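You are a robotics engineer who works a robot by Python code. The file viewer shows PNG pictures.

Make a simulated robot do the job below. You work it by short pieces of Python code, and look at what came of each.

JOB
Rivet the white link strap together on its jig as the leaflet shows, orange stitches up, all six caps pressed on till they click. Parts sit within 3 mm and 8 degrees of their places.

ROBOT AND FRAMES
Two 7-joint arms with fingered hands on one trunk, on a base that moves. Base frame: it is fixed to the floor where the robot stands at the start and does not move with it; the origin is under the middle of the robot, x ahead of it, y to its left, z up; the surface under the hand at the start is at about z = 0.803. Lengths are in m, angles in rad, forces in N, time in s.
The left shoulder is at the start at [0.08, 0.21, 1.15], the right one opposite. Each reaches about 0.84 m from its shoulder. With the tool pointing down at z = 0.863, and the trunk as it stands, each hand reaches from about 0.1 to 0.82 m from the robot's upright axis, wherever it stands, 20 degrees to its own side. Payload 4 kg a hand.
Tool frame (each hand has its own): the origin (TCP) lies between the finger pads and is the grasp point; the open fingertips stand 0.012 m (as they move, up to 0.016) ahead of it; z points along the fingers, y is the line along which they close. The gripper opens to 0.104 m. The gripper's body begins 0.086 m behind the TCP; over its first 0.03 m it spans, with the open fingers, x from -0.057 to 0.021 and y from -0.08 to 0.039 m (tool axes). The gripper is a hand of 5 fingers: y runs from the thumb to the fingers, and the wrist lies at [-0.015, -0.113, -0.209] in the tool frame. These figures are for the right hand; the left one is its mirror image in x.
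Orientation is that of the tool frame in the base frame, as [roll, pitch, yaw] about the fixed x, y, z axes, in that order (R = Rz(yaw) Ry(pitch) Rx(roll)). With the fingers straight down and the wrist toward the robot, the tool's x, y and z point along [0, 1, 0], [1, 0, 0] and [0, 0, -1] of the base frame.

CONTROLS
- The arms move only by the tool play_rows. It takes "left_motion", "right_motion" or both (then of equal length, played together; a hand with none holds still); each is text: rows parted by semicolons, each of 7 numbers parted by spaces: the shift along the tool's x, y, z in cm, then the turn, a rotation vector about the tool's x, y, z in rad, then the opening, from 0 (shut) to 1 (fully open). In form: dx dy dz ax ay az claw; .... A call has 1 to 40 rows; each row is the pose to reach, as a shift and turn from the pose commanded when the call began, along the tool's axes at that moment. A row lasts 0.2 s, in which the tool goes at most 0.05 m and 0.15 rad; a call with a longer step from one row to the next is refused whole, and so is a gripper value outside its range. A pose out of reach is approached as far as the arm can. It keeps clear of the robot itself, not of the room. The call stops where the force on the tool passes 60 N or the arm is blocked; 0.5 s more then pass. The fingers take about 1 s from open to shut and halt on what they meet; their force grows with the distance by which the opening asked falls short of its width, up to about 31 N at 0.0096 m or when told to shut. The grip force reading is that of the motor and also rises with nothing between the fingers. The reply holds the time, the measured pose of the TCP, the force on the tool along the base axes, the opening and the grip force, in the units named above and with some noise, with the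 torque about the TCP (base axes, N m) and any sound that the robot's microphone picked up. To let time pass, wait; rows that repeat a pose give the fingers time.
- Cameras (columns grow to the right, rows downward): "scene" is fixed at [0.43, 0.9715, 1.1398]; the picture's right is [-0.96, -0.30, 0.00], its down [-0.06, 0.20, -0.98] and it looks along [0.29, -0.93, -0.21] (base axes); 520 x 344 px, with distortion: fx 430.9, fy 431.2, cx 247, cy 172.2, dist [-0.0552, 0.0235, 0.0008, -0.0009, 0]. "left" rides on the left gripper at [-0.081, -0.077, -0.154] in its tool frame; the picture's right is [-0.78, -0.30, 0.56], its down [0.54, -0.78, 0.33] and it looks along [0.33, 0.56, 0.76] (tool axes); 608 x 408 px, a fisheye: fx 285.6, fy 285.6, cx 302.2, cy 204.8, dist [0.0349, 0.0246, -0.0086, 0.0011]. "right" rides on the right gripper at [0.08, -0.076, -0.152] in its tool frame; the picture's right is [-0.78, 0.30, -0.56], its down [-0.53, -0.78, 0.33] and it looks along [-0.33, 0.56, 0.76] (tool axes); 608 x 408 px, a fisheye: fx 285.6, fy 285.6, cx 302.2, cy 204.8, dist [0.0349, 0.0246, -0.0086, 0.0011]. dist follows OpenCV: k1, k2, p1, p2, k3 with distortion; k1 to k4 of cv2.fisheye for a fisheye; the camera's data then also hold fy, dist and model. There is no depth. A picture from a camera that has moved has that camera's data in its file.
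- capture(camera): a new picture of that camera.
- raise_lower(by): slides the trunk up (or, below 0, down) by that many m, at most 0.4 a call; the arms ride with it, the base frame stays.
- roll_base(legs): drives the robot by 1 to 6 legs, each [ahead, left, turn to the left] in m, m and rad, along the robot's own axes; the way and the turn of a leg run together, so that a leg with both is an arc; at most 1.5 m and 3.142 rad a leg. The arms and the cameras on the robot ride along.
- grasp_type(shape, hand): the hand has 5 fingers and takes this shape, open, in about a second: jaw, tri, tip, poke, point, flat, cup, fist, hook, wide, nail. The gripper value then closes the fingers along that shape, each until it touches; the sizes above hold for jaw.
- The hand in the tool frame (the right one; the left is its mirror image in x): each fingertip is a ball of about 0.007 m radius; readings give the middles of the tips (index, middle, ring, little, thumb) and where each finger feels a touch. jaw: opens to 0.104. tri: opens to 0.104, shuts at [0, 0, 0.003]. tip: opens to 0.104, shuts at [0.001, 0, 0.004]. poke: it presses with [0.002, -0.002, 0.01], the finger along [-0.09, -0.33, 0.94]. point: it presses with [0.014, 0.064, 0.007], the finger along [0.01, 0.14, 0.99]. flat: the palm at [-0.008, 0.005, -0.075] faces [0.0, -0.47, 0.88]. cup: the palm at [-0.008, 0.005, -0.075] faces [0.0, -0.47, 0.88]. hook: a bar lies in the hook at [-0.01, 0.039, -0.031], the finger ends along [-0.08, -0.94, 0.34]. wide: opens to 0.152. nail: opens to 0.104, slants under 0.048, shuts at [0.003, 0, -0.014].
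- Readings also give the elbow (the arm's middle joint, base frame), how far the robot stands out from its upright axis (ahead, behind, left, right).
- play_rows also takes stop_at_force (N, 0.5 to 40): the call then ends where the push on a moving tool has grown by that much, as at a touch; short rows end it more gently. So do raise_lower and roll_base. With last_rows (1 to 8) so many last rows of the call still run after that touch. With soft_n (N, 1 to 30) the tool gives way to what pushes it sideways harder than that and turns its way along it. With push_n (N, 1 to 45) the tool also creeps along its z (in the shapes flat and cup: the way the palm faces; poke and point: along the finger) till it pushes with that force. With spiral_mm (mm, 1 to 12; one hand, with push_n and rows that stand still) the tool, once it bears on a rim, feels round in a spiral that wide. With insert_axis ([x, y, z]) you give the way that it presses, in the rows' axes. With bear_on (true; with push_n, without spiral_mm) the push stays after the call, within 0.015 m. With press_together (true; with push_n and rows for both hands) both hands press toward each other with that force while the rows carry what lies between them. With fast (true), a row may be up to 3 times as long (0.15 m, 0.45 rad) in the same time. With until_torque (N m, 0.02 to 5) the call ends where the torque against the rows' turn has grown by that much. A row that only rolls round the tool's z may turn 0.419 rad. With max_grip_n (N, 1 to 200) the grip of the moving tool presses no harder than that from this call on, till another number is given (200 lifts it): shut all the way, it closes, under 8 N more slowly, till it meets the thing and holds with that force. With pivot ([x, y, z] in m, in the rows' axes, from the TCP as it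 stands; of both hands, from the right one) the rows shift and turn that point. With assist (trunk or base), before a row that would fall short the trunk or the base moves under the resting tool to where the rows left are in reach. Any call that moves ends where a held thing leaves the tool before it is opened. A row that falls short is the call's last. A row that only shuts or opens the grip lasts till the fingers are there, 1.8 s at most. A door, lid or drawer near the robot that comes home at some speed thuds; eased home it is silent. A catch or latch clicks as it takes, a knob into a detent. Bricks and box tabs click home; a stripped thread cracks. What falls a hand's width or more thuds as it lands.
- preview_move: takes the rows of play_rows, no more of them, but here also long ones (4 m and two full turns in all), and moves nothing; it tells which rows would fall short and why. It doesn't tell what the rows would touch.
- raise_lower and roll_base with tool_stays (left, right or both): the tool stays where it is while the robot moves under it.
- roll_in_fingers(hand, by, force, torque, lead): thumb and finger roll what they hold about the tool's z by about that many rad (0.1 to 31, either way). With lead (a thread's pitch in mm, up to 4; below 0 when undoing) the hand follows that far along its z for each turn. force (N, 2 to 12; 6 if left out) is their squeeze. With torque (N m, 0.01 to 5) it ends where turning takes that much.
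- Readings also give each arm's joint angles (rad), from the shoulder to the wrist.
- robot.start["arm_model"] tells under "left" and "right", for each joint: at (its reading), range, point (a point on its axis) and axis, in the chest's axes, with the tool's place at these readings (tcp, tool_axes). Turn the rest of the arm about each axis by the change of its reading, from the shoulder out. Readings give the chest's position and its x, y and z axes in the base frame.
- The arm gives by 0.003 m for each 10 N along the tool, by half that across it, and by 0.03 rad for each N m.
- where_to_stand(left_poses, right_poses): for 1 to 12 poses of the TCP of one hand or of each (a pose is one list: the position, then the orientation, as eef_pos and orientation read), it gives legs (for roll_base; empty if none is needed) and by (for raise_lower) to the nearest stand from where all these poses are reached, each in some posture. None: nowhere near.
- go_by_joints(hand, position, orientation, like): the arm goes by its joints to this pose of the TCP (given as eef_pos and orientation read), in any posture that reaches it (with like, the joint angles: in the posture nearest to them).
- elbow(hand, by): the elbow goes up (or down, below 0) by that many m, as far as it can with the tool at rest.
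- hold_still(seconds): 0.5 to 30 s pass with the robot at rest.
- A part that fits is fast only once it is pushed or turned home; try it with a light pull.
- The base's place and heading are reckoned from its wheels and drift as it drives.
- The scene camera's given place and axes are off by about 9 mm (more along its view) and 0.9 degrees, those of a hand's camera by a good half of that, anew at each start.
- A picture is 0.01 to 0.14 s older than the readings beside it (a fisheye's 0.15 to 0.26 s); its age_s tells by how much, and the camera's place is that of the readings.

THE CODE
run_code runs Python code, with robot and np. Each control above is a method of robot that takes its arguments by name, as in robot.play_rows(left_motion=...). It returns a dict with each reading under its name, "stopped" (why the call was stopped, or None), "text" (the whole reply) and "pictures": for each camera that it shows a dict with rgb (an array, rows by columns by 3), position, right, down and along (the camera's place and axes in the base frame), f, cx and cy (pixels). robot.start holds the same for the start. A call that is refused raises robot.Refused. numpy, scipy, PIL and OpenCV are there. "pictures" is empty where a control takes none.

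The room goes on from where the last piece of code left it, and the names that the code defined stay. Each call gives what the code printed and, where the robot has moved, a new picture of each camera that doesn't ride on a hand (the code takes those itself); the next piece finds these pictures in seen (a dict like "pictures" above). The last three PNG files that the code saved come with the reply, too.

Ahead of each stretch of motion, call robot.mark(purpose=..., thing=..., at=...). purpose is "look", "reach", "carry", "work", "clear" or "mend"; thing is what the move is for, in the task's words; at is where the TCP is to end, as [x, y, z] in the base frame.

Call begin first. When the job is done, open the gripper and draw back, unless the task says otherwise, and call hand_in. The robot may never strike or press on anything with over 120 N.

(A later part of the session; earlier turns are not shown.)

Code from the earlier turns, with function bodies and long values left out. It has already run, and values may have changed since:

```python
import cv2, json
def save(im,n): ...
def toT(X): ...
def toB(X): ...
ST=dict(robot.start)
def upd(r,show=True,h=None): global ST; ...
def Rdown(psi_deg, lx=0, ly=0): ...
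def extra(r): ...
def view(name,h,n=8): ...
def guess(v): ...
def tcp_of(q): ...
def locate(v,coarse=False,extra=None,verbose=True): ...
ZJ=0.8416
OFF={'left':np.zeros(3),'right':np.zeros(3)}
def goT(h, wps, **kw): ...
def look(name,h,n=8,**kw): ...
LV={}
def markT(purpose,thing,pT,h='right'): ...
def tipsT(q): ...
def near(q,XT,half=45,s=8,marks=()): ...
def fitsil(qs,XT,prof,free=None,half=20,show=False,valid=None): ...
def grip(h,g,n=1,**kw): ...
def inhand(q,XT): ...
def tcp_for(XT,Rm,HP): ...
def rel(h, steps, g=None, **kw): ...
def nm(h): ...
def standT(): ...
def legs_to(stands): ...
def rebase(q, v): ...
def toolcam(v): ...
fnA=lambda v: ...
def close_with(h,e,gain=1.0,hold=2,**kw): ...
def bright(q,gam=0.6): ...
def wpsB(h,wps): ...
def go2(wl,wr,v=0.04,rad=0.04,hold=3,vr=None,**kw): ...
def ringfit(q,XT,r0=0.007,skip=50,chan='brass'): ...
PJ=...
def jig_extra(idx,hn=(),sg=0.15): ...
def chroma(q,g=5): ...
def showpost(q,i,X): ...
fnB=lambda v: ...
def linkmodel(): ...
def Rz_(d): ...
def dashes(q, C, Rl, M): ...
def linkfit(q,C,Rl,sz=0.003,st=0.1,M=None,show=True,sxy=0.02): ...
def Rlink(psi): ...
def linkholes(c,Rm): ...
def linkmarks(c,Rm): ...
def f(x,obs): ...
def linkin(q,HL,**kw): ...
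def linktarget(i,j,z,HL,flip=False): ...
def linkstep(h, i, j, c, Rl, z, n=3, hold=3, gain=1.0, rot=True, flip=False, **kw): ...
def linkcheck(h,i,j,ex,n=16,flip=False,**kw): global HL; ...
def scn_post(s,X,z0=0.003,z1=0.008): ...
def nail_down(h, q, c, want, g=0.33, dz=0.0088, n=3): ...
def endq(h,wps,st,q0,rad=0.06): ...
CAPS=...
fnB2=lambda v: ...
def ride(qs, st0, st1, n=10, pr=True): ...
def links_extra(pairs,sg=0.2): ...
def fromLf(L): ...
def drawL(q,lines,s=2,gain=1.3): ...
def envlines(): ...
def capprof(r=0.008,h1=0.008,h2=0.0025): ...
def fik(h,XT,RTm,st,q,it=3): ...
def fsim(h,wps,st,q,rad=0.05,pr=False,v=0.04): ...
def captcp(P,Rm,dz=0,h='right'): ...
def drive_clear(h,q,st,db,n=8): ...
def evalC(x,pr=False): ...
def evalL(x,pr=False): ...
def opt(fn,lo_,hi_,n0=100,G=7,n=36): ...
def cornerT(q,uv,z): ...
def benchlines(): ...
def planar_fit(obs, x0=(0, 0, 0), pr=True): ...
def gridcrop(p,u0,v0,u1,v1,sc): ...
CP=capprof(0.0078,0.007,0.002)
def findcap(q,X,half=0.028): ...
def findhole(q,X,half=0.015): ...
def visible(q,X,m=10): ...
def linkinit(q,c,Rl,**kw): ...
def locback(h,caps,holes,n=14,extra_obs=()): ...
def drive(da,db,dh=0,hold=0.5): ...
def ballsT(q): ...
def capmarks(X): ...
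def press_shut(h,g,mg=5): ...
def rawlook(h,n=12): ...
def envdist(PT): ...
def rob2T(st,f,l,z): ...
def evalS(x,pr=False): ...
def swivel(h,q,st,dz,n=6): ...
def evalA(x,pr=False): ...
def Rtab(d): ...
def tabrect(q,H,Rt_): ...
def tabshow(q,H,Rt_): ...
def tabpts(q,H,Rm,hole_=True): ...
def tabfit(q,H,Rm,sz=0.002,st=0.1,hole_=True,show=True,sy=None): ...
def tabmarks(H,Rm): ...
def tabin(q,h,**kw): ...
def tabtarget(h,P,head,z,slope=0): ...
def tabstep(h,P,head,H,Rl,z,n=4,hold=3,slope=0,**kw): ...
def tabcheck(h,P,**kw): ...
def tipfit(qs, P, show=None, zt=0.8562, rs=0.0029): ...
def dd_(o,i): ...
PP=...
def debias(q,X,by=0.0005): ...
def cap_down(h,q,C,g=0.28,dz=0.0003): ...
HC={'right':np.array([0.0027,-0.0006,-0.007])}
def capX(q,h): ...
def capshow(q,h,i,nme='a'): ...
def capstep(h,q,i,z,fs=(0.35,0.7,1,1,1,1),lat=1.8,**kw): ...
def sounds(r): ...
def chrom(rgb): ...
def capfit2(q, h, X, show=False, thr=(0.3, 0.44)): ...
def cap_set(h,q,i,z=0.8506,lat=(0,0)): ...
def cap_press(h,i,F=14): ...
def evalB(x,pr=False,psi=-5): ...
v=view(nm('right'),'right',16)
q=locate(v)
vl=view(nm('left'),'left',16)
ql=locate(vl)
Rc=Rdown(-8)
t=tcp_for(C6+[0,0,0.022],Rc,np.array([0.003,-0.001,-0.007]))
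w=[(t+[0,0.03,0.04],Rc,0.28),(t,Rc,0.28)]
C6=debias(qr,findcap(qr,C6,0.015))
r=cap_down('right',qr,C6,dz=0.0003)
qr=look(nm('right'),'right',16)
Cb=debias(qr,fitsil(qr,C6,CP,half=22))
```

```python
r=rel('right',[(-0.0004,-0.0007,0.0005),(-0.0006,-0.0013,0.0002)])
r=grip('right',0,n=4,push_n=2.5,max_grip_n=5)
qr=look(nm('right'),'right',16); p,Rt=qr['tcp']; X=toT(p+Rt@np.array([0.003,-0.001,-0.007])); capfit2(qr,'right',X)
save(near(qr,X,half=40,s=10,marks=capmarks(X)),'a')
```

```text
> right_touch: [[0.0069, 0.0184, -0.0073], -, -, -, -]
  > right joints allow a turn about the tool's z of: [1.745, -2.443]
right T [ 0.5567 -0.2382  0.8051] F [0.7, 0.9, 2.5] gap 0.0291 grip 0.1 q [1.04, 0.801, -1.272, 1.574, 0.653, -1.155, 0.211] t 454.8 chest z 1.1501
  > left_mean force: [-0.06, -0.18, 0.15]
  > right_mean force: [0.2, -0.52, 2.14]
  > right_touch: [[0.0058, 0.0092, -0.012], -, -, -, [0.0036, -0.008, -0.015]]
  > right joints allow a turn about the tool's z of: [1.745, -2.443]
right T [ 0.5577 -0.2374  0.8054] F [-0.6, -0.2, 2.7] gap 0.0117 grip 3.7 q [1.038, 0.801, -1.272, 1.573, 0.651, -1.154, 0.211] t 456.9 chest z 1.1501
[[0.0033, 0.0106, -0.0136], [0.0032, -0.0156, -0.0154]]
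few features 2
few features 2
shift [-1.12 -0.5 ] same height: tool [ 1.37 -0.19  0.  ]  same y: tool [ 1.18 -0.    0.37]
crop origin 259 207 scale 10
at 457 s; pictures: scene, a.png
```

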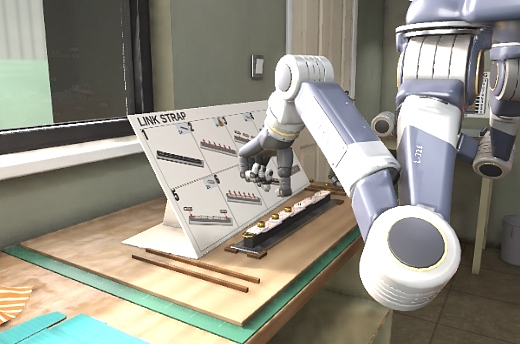

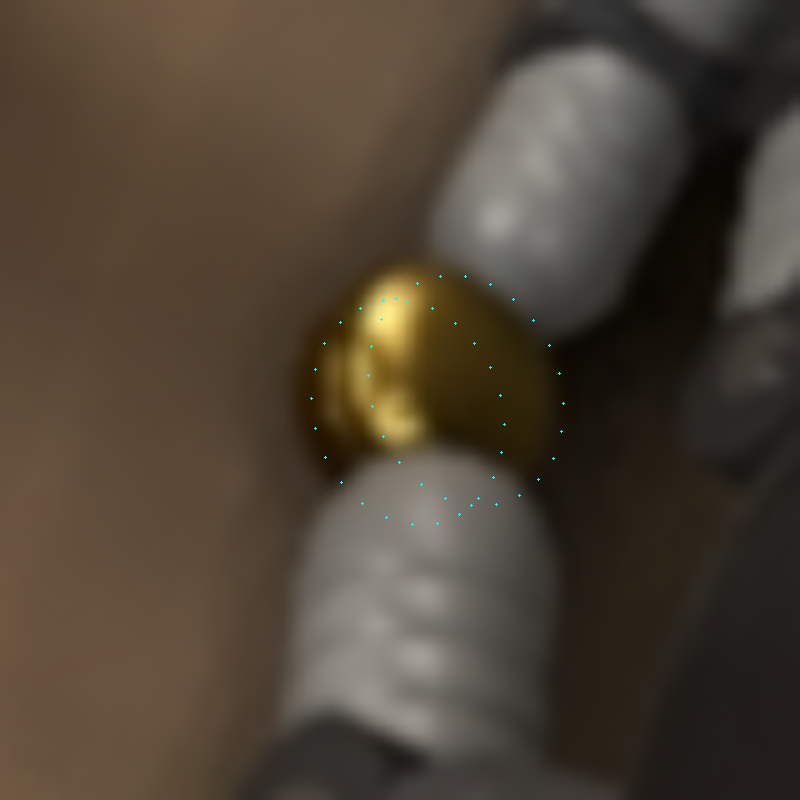

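```python
HC['right']=np.array([0.004,-0.001,-0.007]); pT=toT(qr['tcp'][0])
Rc=Rdown(-3); t=tcp_for(np.r_[PP[3][:2],0.868],Rc,HC['right'])
markT('carry','cap',t)
r=rel('right',[(0,0,0.003),(0,0,0.009),(0,0,0.017)])
assert ST['right_finger_gap']>0.009 and ST['right_gripper_force']>2
w=[(pT+[-0.02,0.03,0.075],None,None),(t+[-0.01,-0.04,0.022],Rc,None),(t,Rc,None)]
o=fsim('right',w,standT(),np.array(ST['right_joint angles']),rad=0.05); print(np.round(o[1:],3)); assert o[1]>0.02
r=goT('right',w,hold=3,rad=0.05)
q=look(nm('right'),'right',20); X=capshow(q,'right',3); capfit2(q,'right',X,True)
```

```text
> right_touch: [[0.0041, 0.0075, -0.0134], -, -, -, [0.0042, -0.0084, -0.0143]]
  > right joints allow a turn about the tool's z of: [3.142, -2.618]
right T [ 0.5578 -0.2366  0.8205] F [-0.3, 0.8, 0.1] gap 0.0106 grip 3.0 q [1.028, 0.827, -1.248, 1.597, 0.67, -1.197, 0.223] t 458.0 chest z 1.1501
[0.071 0.    0.068 0.362]
  > left_mean force: [-0.31, 0.03, -0.04]
  > right_mean force: [0.12, 0.06, -0.18]
  > right_touch: [[0.004, 0.0071, -0.0146], -, -, -, [0.0034, -0.009, -0.0146]]
  > right joints allow a turn about the tool's z of: [0.698, -3.665]
right T [0.546  0.1115 0.8587] F [0.9, -0.6, -0.6] gap 0.0106 grip 3.3 q [0.094, 0.909, -1.269, 1.717, 0.319, -1.62, 1.08] t 461.3 chest z 1.1499
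loc n=66 med 0.04 px; tcp T [0.5993 0.1282 0.86  ] vs reading mm [ 0.5 -2.7 -0.2] rot mrad [-1.7  1.3 -1. ] sd mm 0.09
cap base [0.5985 0.1323 0.8669] minus post mm [-0.2  -3.92] tips [[0.0031, 0.0126, -0.0139], [0.0032, -0.014, -0.0153]]
crop origin 258 206 scale 11
shift [-0.47  0.85] same height: tool [ 0.17 -1.08 -0.  ]  same y: tool [-0.84  0.    2.03]
at 461 s; pictures: scene, a.png, fit.png
```

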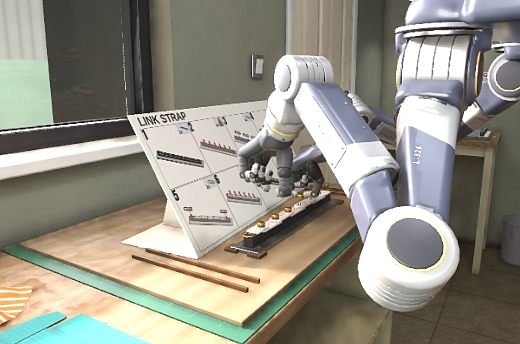

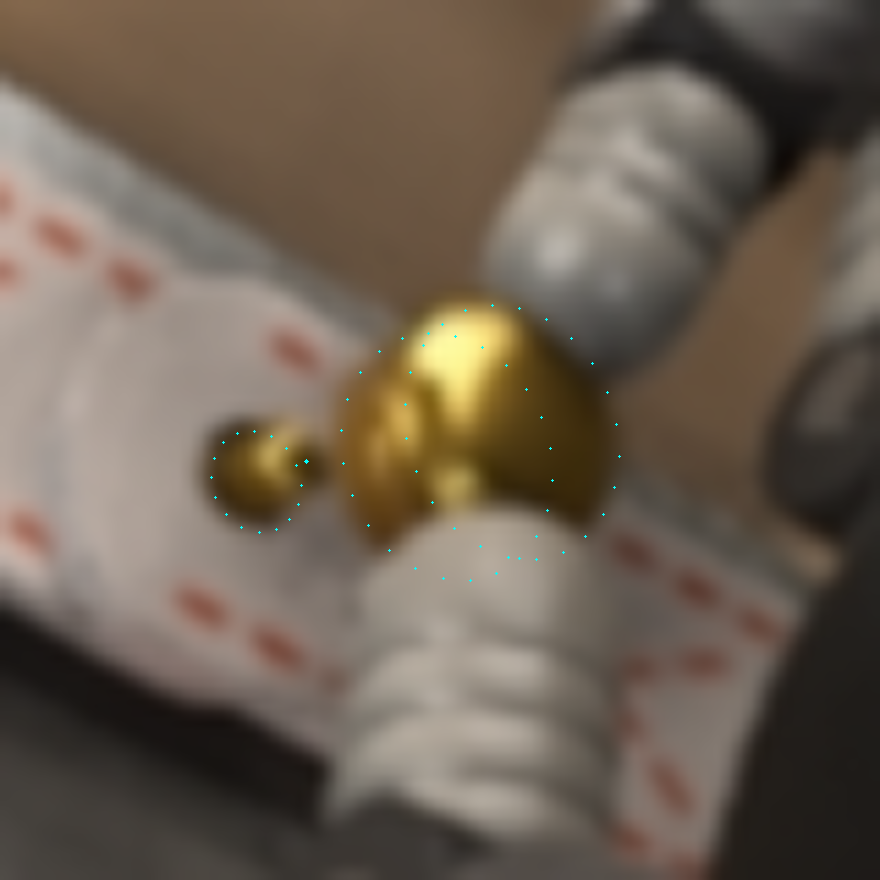

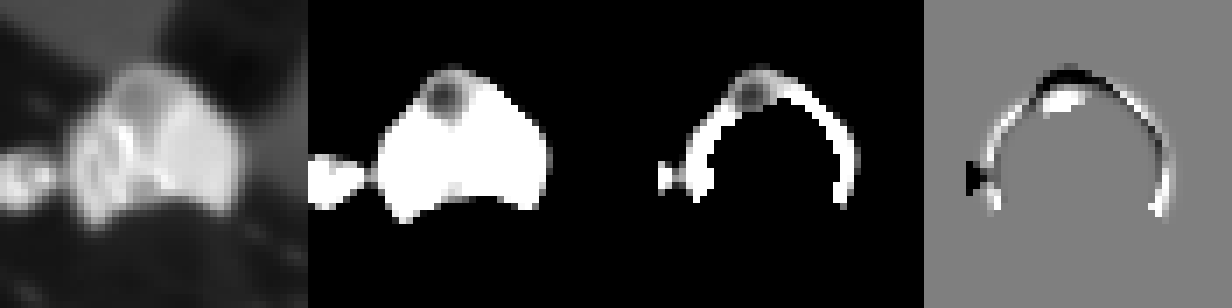

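```python
print(tipfit([q],PP[3])); PP[3]=np.array([0.5990,0.1364,ZJ]); HC['right']=np.array([0.0043,-0.0009,-0.0068])
r=capstep('right',q,3,0.8582,fs=(0.25,0.5,0.75,1,1,1,1))
q=look(nm('right'),'right',20); X=capshow(q,'right',3)
```

```text
None
  > left_mean force: [-0.18, -0.21, -0.13]
  > right_mean force: [-0.43, -0.14, -0.06]
  > right_touch: [[0.0037, 0.0064, -0.0143], -, -, -, [0.0025, -0.0091, -0.0144]]
  > right joints allow a turn about the tool's z of: [0.698, -3.665]
right T [0.5464 0.1159 0.8512] F [0.0, 0.6, -0.1] gap 0.0106 grip 3.0 q [0.082, 0.895, -1.279, 1.7, 0.302, -1.606, 1.091] t 462.8 chest z 1.1499
loc n=63 med 0.05 px; tcp T [0.5989 0.1329 0.8519] vs reading mm [-0.4 -2.5 -0.8] rot mrad [-1.7  0.3 -0.6] sd mm 0.09
cap base [0.5982 0.1373 0.8587] minus post mm [-0.79  0.9 ] tips [[0.003, 0.0112, -0.0144], [0.0016, -0.0154, -0.0148]]
crop origin 257 206 scale 11
at 463 s; pictures: scene, a.png
```

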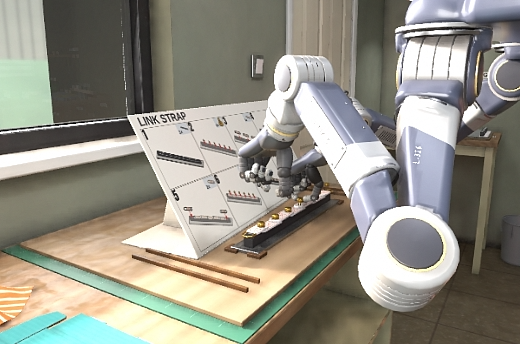

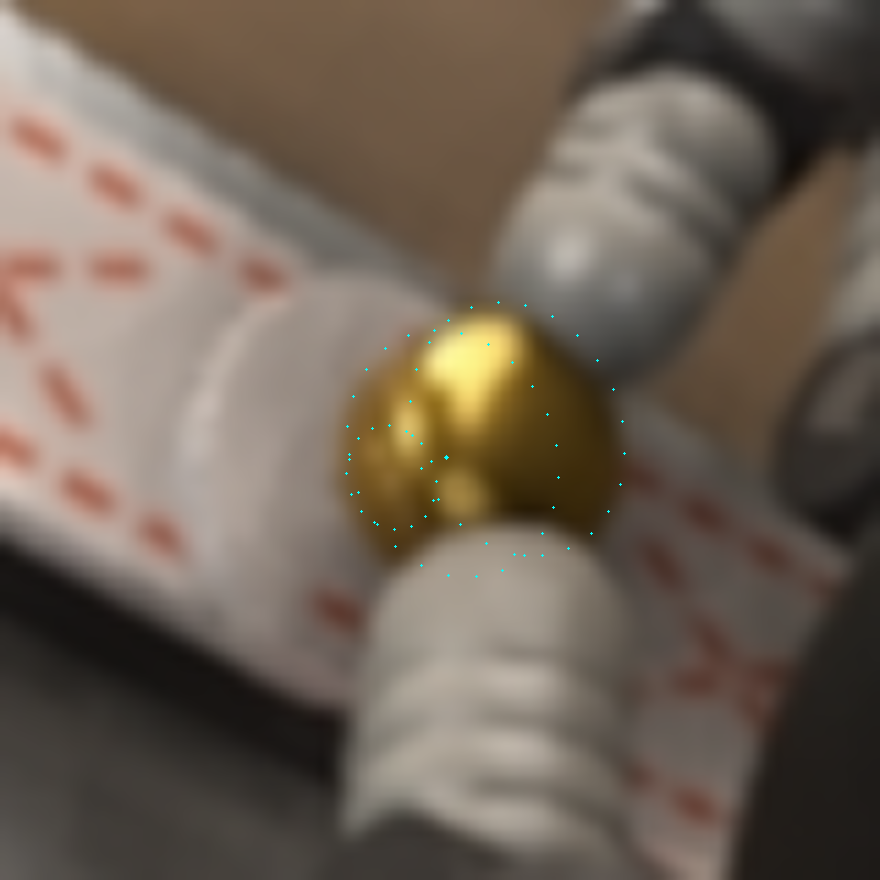

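```python
HC['right']=np.array([0.0043,-0.0016,-0.0066])
d=PP[3]-capX(q,'right'); dx,dy=d[:2]; print(d)
r=rel('right',[(dx,dy,0),(dx,dy,-0.001),(dx,dy,-0.0022),(dx,dy,-0.0034),(dx,dy,-0.0046),(dx,dy,-0.0046),(dx,dy,-0.0046)],stop_at_force=2.5); print(r['stopped'])
q=look(nm('right'),'right',20); X=capshow(q,'right',3)
```

```text
[ 0.00148726 -0.00093351 -0.01690379]
  > left_mean force: [-0.26, -0.04, -0.36]
  > right_mean force: [0.65, 0.23, 0.46]
  > right_touch: [[0.0043, 0.0068, -0.0139], -, -, -, [0.0038, -0.0096, -0.0139]]
  > right joints allow a turn about the tool's z of: [0.698, -3.665]
right T [0.5496 0.1149 0.8452] F [-0.2, 0.0, -0.2] gap 0.0106 grip 2.6 q [0.089, 0.888, -1.285, 1.689, 0.295, -1.588, 1.086] t 464.4 chest z 1.1499
None
loc n=62 med 0.05 px; tcp T [0.6011 0.1317 0.8471] vs reading mm [-1.3 -2.7  0.4] rot mrad [-1.6 -0.3 -0.6] sd mm 0.09
cap base [0.5997 0.1361 0.8537] minus post mm [ 0.72 -0.29] tips [[0.003, 0.0112, -0.0144], [0.0032, -0.0154, -0.0147]]
crop origin 257 207 scale 11
at 464 s; pictures: scene, a.png
```

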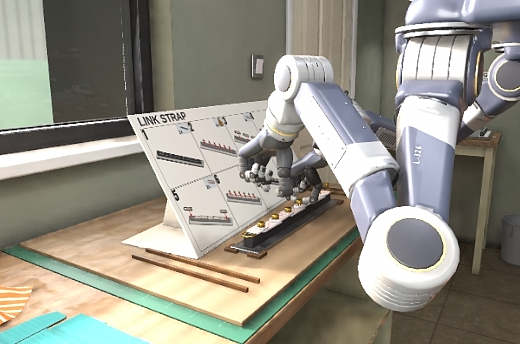

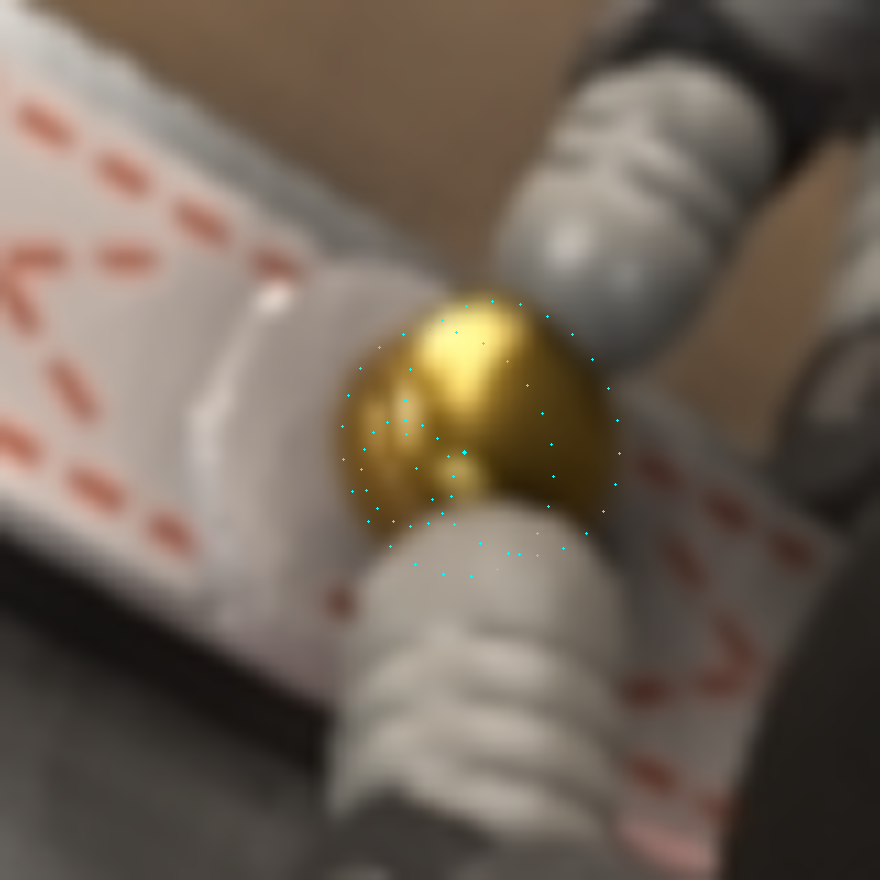

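```python
q=cap_set('right',q,3,z=0.8510,lat=(-0.0005,0))
```

```text
> right_touch: [[0.0046, 0.0063, -0.0137], -, -, -, [0.0044, -0.0092, -0.0143]]
  > right joints allow a turn about the tool's z of: [0.698, -3.665]
right T [0.5464 0.116  0.8443] F [0.6, 0.4, -0.6] gap 0.0106 grip 2.5 q [0.093, 0.88, -1.29, 1.693, 0.288, -1.585, 1.089] t 465.6 chest z 1.1499
None
SOUND []
  > left_mean force: [-0.07, 0.28, 0.19]
  > right_mean force: [-0.02, -0.39, 0.24]
  > right joints allow a turn about the tool's z of: [0.698, -3.665]
right T [0.547  0.1145 0.8565] F [-0.7, -0.9, 0.5] gap 0.0225 grip 0.1 q [0.08, 0.901, -1.264, 1.709, 0.307, -1.618, 1.082] t 467.8 chest z 1.1499
SOUND []
loc n=66 med 0.05 px; tcp T [0.5993 0.1317 0.8577] vs reading mm [-0.5 -2.2 -0.3] rot mrad [-1.8  3.1 -0.4] sd mm 0.09
shift [-0.19  1.46] same height: tool [-0.38 -1.47 -0.  ]  same y: tool [-1.74  0.    2.99]
crop origin 247 209 scale 11
at 468 s; pictures: scene, a.png
```

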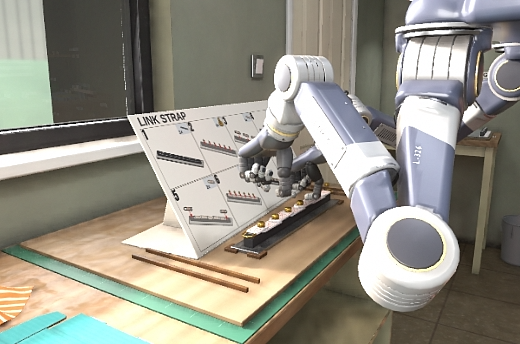

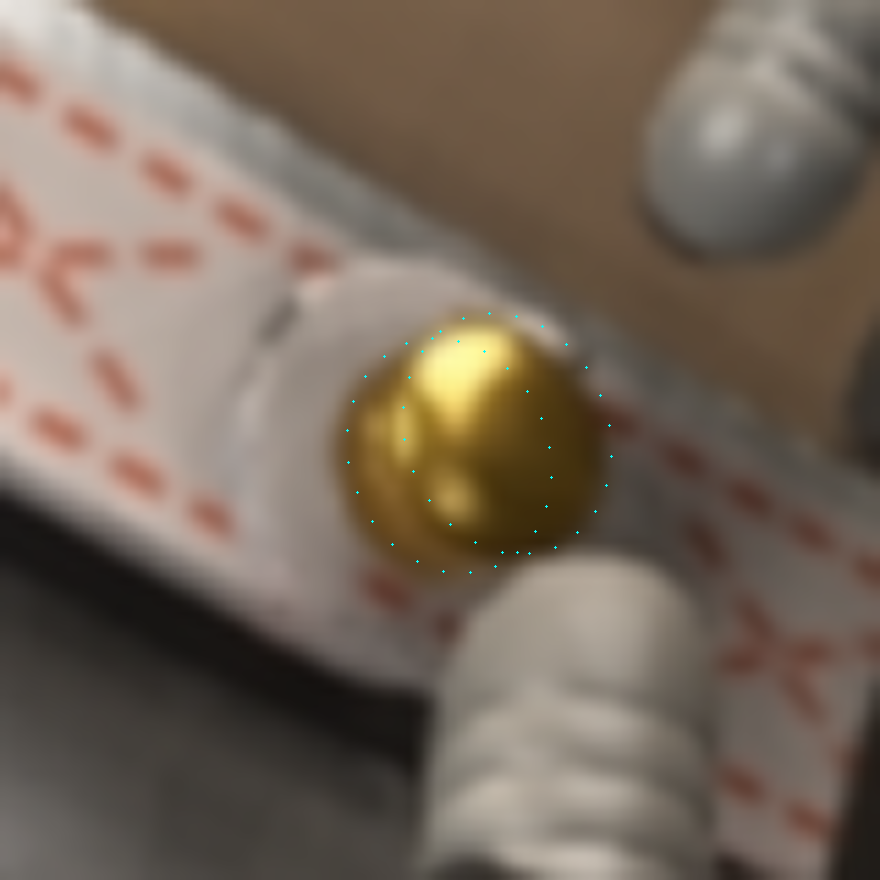

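```python
PP[3]=np.array([0.5984,0.1364,ZJ])
q,L=cap_press('right',3)
```

```text
> left_mean force: [0.13, 0.17, -0.01]
  > right_mean force: [-0.14, 0.13, -0.1]
  > right joints allow a turn about the tool's z of: [0.698, -3.665]
right T [0.547  0.1145 0.8563] F [-1.2, -0.2, 0.1] gap 0.0002 grip 15.1 q [0.08, 0.901, -1.265, 1.707, 0.307, -1.618, 1.082] t 469.5 chest z 1.1499
[[0.0036, 0.0049, -0.0135], [0.0014, -0.0079, -0.0148]]
loc n=66 med 0.05 px; tcp T [0.5992 0.1316 0.8574] vs reading mm [-0.6 -2.3 -0.4] rot mrad [ 0.6 -0.2  0.4] sd mm 0.09
balls [0.5979 0.1343 0.8715] shift [0.5 2.1]
  > right joints allow a turn about the tool's z of: [0.698, -3.665]
  > heard: snap
  > stopped in row 14 (right hand): the force on the tool changed by as much as was asked; the commanded pose now lies on the row's line, as far along as the tool got
STOPPED stopped in row 14 (right hand): the force on the tool changed by as much as was asked; the commanded pose now lies on the row's line, as far along as the tool got
right T [0.5483 0.117  0.8494] F [-0.5, -0.9, 2.8] gap 0.0002 grip 14.7 q [0.084, 0.894, -1.285, 1.693, 0.295, -1.587, 1.094] t 473.1 chest z 1.1505
SOUND ['heard: snap']
loc n=65 med 0.05 px; tcp T [0.6017 0.1345 0.8511] vs reading mm [ 0.6 -1.9  0.2] rot mrad [-0.3  0.3  0.4] sd mm 0.09
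balls [0.6    0.1378 0.8667]
crop origin 253 213 scale 11
at 473 s; pictures: scene, a.png
```

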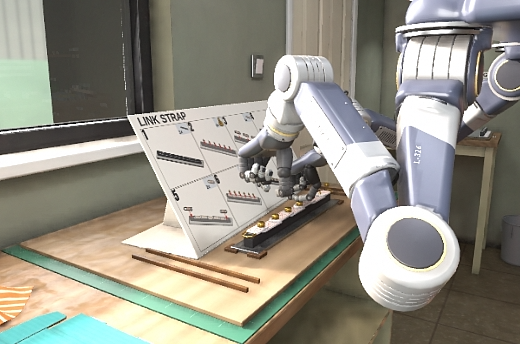

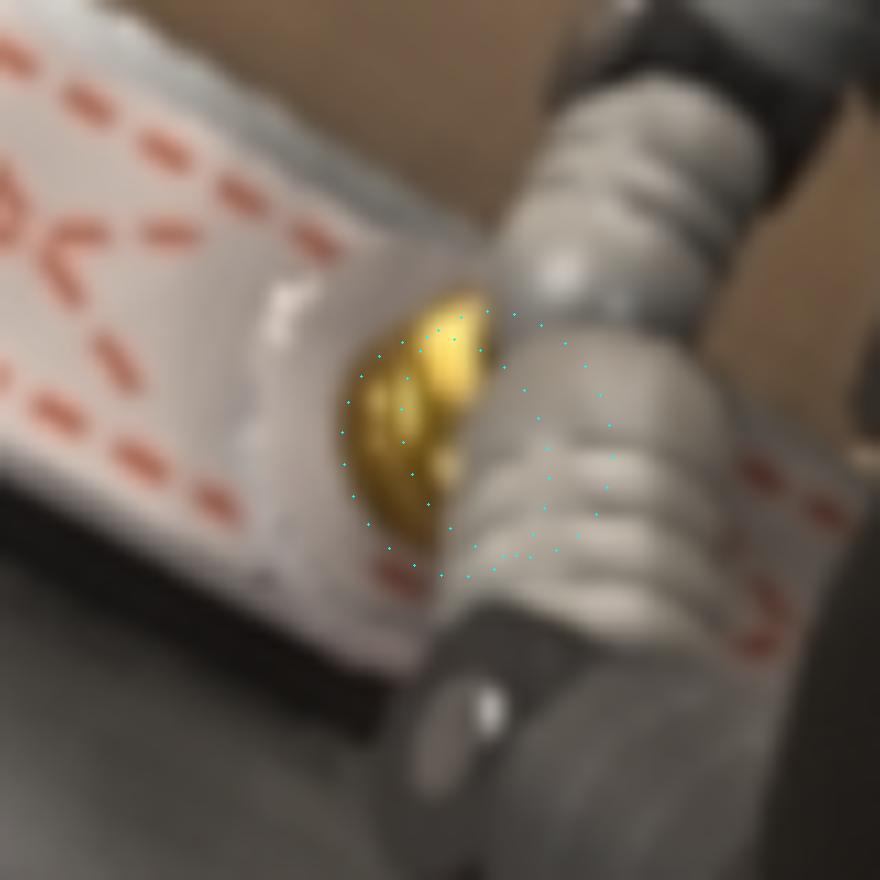

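```python
pT=toT(q['tcp'][0]); C5=CAPS['C5']; print(C5,CAPS['C2'])
Rc=Rdown(-15); t=tcp_for(C5+[0,0,0.020],Rc,np.array([0.003,-0.001,-0.007]))
w=[(pT+[-0.003,-0.01,0.038],None,0.0),([0.615,-0.13,0.885],Rc,0.28),(t+[-0.01,0.005,0.03],Rc,0.28),(t,Rc,0.28)]
o=fsim('right',w,standT(),np.array(ST['right_joint angles']),rad=0.05); print(np.round(o[1:],3)); assert o[1]>0.02
markT('reach','cap',t)
OFF['right']=toB(np.array([0,0,-0.0003]))
r=goT('right',w,hold=3,rad=0.05,max_grip_n=5)
def look0(h,n=16):
    # few leaflet marks here: keep to the readings
    v=view(nm(h),h,n); q=guess(v); q['tcp']=tcp_of(q); return q
qr=look(nm('right'),'right',16); C5=debias(qr,findcap(qr,C5,0.015),0.0003); print(C5,(inhand(qr,C5)*1000).round(1))
save(near(qr,C5,half=50,s=8,marks=capmarks(C5)),'a'); save(cv2.resize(qr['rgb'],None,fx=1.6,fy=1.6),'b')
```

```text
[ 0.66585614 -0.21278867  0.8138    ] [ 0.72982004 -0.23731479  0.8138    ]
[0.033 0.    0.068 0.349]
  > left_mean force: [-0.14, -0.15, -0.4]
  > right_mean force: [-0.34, 0.04, -0.03]
  > right joints allow a turn about the tool's z of: [2.269, -1.745]
right T [ 0.6107 -0.2372  0.827 ] F [0.0, -0.3, -0.5] gap 0.0291 grip 0.1 q [0.806, 0.899, -1.157, 1.422, 0.578, -1.192, 0.396] t 476.5 chest z 1.1515
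loc n=8 med 0.10 px; tcp T [ 0.6646 -0.218   0.8285] vs reading mm [ 0.4 -0.4  0. ] rot mrad [-0.4  1.7  0.8] sd mm 0.37
[ 0.66558389 -0.21321635  0.8138    ] [ 5.  -0.2 14.7]
crop origin 231 201 scale 8
at 477 s; pictures: scene, a.png, b.png
```

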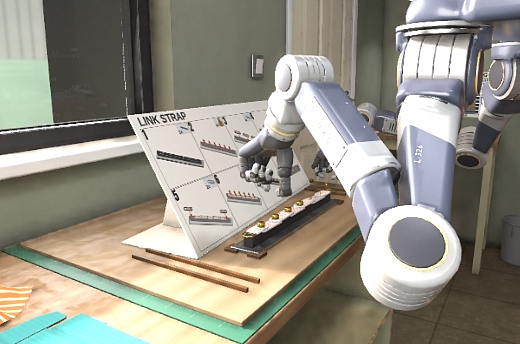

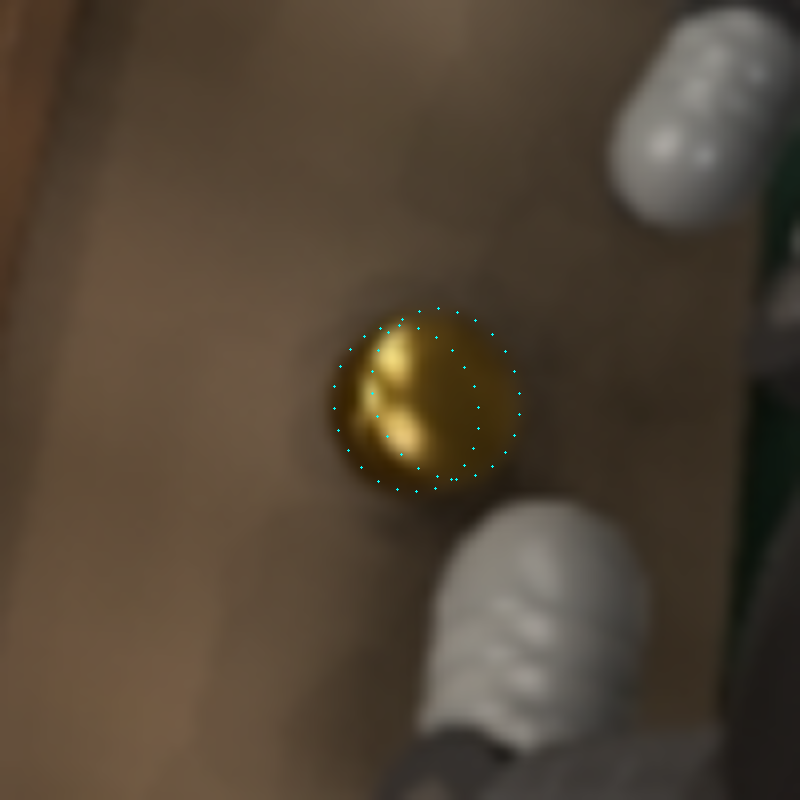

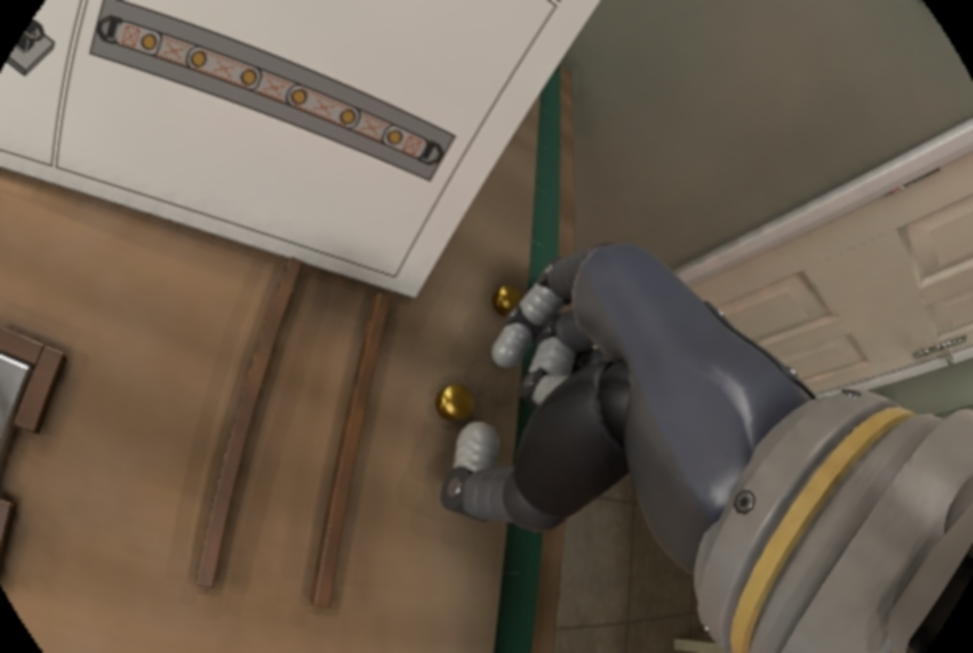

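```python
p,Rt=qr['tcp']; e=inhand(qr,C5)-np.array([0.003,-0.001,-0.006]); e[0]*=0.45; e[1]*=0.7; d=toT(Rt@e); print((d*1000).round(1))
r=rel('right',[(d[0]*min(1,f*1.8),d[1]*min(1,f*1.8),d[2]*f,0.28) for f in (0.3,0.6,0.85,1,1,1)])
qr=look(nm('right'),'right',16); Cb=debias(qr,fitsil(qr,C5,CP,half=22)); print(Cb,'in hand',(inhand(qr,Cb)*1000).round(1),tipsT(qr).round(4))
save(near(qr,Cb,half=40,s=10,marks=capmarks(Cb)),'a')
```

```text
[  0.6   0.6 -20.7]
  > left_mean force: [0.13, -0.21, 0.2]
  > right_mean force: [0.19, -0.27, 0.15]
  > right_touch: [[0.0059, 0.0184, -0.0058], -, -, -, -]
  > right joints allow a turn about the tool's z of: [2.094, -1.745]
right T [ 0.613  -0.2343  0.8059] F [-0.3, 0.1, 0.4] gap 0.0292 grip 0.2 q [0.799, 0.864, -1.169, 1.386, 0.548, -1.143, 0.393] t 477.8 chest z 1.1515
loc n=5 med 0.10 px; tcp T [ 0.6667 -0.2165  0.8077] vs reading mm [ 0.2 -1.7  0.3] rot mrad [-1.2  0.5 -0.4] sd mm 0.42
[ 0.66564774 -0.21338628  0.8138    ] in hand [ 2.7 -1.8 -6.2] [[ 0.6875 -0.22    0.8213]
 [ 0.646  -0.2091  0.8225]]
crop origin 258 209 scale 10
at 478 s; pictures: scene, a.png
```

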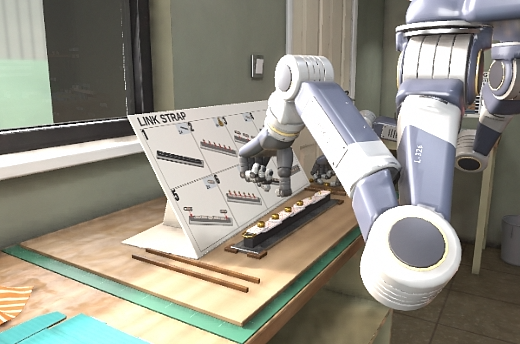

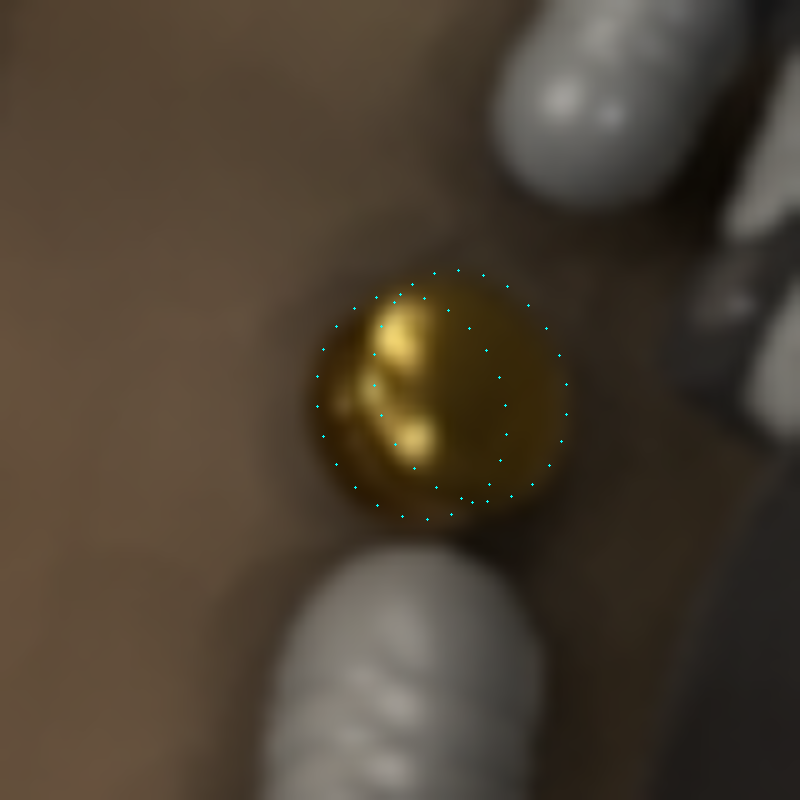

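```python
r=grip('right',0,n=4,push_n=2.5,max_grip_n=5)
qr=look(nm('right'),'right',16); p,Rt=qr['tcp']; X=toT(p+Rt@np.array([0.003,-0.001,-0.007])); dz_,dy_=capfit2(qr,'right',X)
save(near(qr,X,half=40,s=10,marks=capmarks(X)),'b')
assert ST['right_finger_gap']>0.009 and ST['right_gripper_force']>2 and abs(dz_[0])<0.0016
HC['right']=np.array([0.003+dz_[0]*0.8,-0.001,-0.007]); pT=toT(qr['tcp'][0])
Rc=Rdown(-3); t=tcp_for(np.r_[PP[4][:2],0.868],Rc,HC['right'])
markT('carry','cap',t)
r=rel('right',[(0,0,0.003),(0,0,0.009),(-0.001,0,0.017)])
assert ST['right_finger_gap']>0.009 and ST['right_gripper_force']>2
OFF['right']=toB(np.array([0.0,-0.0015,-0.0003]))
w=[(pT+[-0.04,0.03,0.075],None,None),(t+[-0.003,-0.04,0.022],Rc,None),(t,Rc,None)]
o=fsim('right',w,standT(),np.array(ST['right_joint angles']),rad=0.05); print(np.round(o[1:],3)); assert o[1]>0.02
r=goT('right',w,hold=3,rad=0.05)
q=look(nm('right'),'right',20); X=capshow(q,'right',4); capfit2(q,'right',X)
```

```text
> left_mean force: [-0.27, 0.31, -0.22]
  > right_mean force: [0.04, -0.26, 2.93]
  > right_touch: [[0.0033, 0.0072, -0.0105], -, -, -, [0.0038, -0.0091, -0.0138]]
  > right joints allow a turn about the tool's z of: [2.094, -1.745]
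right T [ 0.6129 -0.2344  0.8057] F [0.6, -0.8, 2.3] gap 0.0102 grip 4.9 q [0.799, 0.862, -1.169, 1.388, 0.546, -1.141, 0.391] t 480.2 chest z 1.1515
[[0.0035, 0.0124, -0.0132], [0.0028, -0.0136, -0.0151]]
loc n=5 med 0.10 px; tcp T [ 0.6668 -0.2166  0.8073] vs reading mm [ 0.4 -1.8  0.1] rot mrad [-1.3  0.5 -0.3] sd mm 0.42
shift [-0.83  0.33] same height: tool [ 0.76 -0.81 -0.01]  same y: tool [-0.01 -0.    1.52]
crop origin 259 207 scale 10
  > right_touch: [[0.0047, 0.0068, -0.0131], -, -, -, [0.0043, -0.0098, -0.0143]]
  > right joints allow a turn about the tool's z of: [2.269, -1.745]
right T [ 0.611  -0.2355  0.8224] F [0.2, 0.3, 0.6] gap 0.0098 grip 5.0 q [0.801, 0.883, -1.152, 1.417, 0.562, -1.187, 0.393] t 481.2 chest z 1.1514
[0.037 0.    0.08  0.418]
  > left_mean force: [-0.1, -0.25, -0.26]
  > right_mean force: [0.1, 0.19, -0.38]
  > right_touch: [[0.0046, 0.0073, -0.0123], -, -, -, [0.0041, -0.0085, -0.0145]]
  > right joints allow a turn about the tool's z of: [0.698, -3.665]
right T [0.546  0.0548 0.861 ] F [0.4, 0.3, -0.5] gap 0.0097 grip 5.6 q [0.293, 0.852, -1.262, 1.805, 0.342, -1.59, 0.935] t 484.2 chest z 1.1496
loc n=52 med 0.04 px; tcp T [0.5988 0.0724 0.8621] vs reading mm [-0.1 -1.9 -0.4] rot mrad [-1.   0.8 -0.2] sd mm 0.10
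cap base [0.5981 0.0761 0.8691] minus post mm [ 1.4  -0.65] tips [[0.0033, 0.0117, -0.0133], [0.0028, -0.0136, -0.0151]]
crop origin 258 207 scale 11
shift [-1.13  1.51] same height: tool [ 0.61 -2.1   0.02]  same y: tool [-1.36 -0.    3.95]
at 484 s; pictures: scene, b.png, a.png
```

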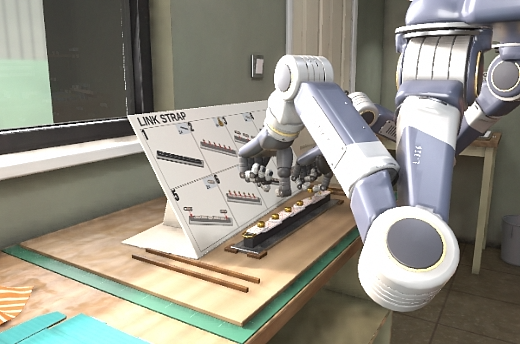

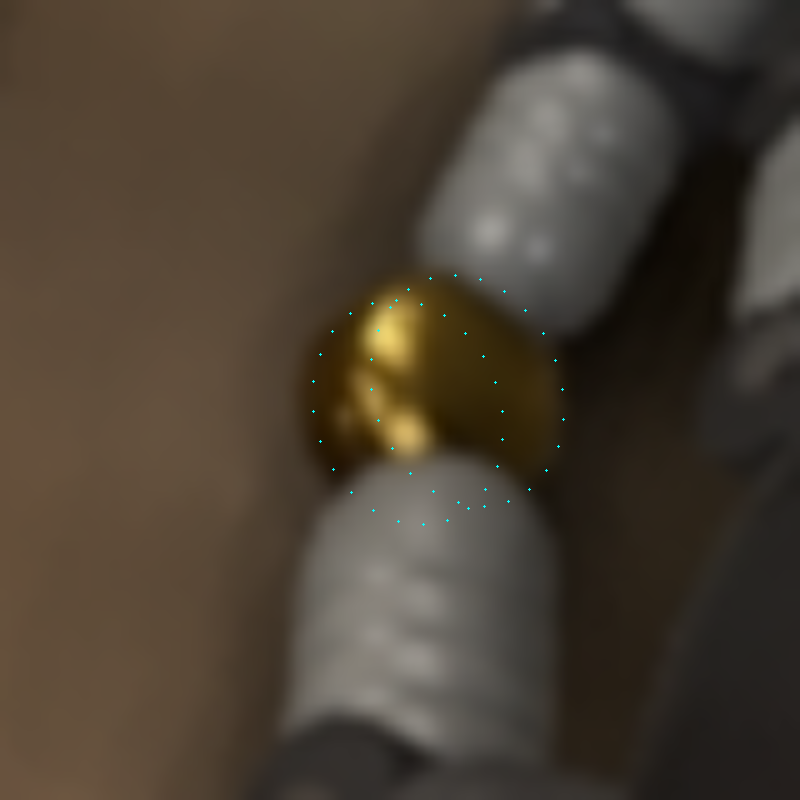

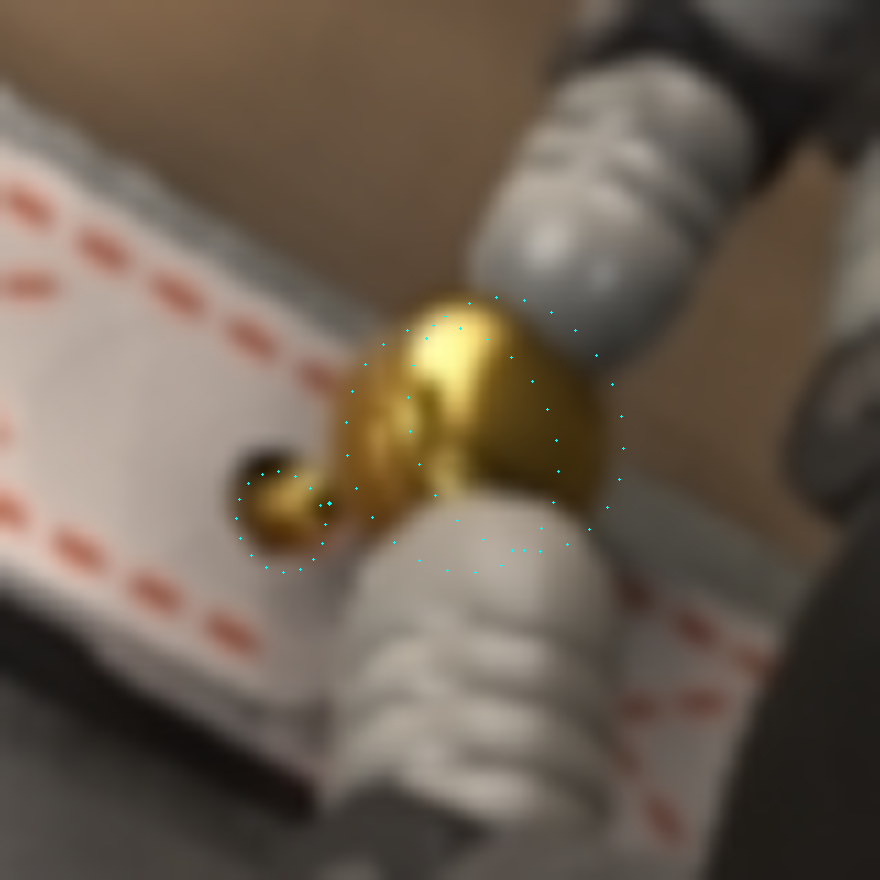

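```python
HC['right']=np.array([0.0044,-0.0009,-0.0063]); PP[4]=np.array([0.5971,0.0771,ZJ])
d=np.r_[PP[4][:2],0.8582]-capX(q,'right'); d[:2]*=0.7; print(d)
r=rel('right',[(d[0]*min(1,f*1.8),d[1]*min(1,f*1.8),d[2]*f) for f in (0.35,0.7,1,1,1,1)])
q=look(nm('right'),'right',20); X=capshow(q,'right',4)
```

```text
[-0.00079923  0.00017959 -0.0102248 ]
  > left_mean force: [-0.02, -0.29, -0.26]
  > right_mean force: [-0.01, 0.18, -0.23]
  > right_touch: [[0.004, 0.0072, -0.0118], -, -, -, [0.0042, -0.0087, -0.0146]]
  > right joints allow a turn about the tool's z of: [0.698, -3.665]
right T [0.5448 0.0556 0.8503] F [-0.6, -0.1, -0.7] gap 0.0097 grip 4.8 q [0.305, 0.834, -1.297, 1.792, 0.323, -1.557, 0.949] t 485.5 chest z 1.1509
loc n=49 med 0.05 px; tcp T [0.5983 0.0738 0.8512] vs reading mm [ 0.6 -1.3 -0.6] rot mrad [-0.4  1.  -0. ] sd mm 0.11
cap base [0.5977 0.0782 0.8575] minus post mm [0.61 1.13] tips [[0.0033, 0.0117, -0.0133], [0.0028, -0.0136, -0.0151]]
crop origin 257 206 scale 11
at 486 s; pictures: scene, a.png
```

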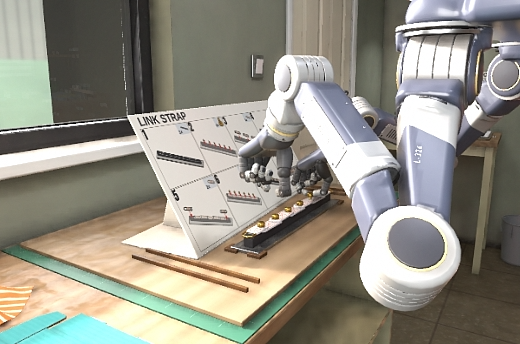

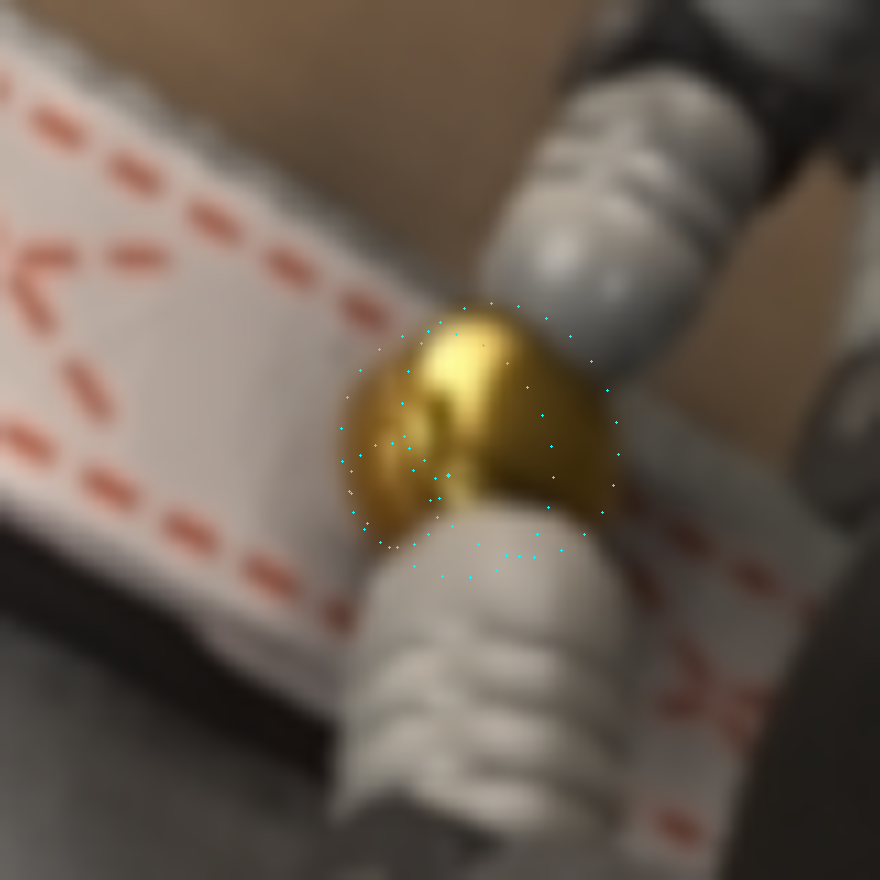

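```python
dx,dy=-0.0005,-0.001
r=rel('right',[(dx,dy,0),(dx,dy,-0.0008),(dx,dy,-0.0018),(dx,dy,-0.0028),(dx,dy,-0.0037),(dx,dy,-0.0037),(dx,dy,-0.0037)],stop_at_force=2.5); print(r['stopped'])
q=look(nm('right'),'right',20); X=capshow(q,'right',4)
```

```text
> left_mean force: [-0.06, 0.66, -0.57]
  > right_mean force: [0.46, -0.48, -0.05]
  > right_touch: [[0.0041, 0.0073, -0.0115], -, -, -, [0.0045, -0.0087, -0.0137]]
  > right joints allow a turn about the tool's z of: [0.698, -3.665]
right T [0.5457 0.0557 0.8474] F [0.5, 0.7, -0.1] gap 0.0097 grip 5.6 q [0.318, 0.824, -1.306, 1.791, 0.316, -1.546, 0.944] t 487.1 chest z 1.1509
None
loc n=47 med 0.05 px; tcp T [0.5979 0.0722 0.8476] vs reading mm [-0.7 -3.  -1.3] rot mrad [-0.9  0.6 -0. ] sd mm 0.11
cap base [0.5973 0.0766 0.8539] minus post mm [ 0.24 -0.53] tips [[0.0033, 0.0117, -0.0133], [0.0028, -0.0136, -0.0151]]
crop origin 257 206 scale 11
at 487 s; pictures: scene, a.png
```

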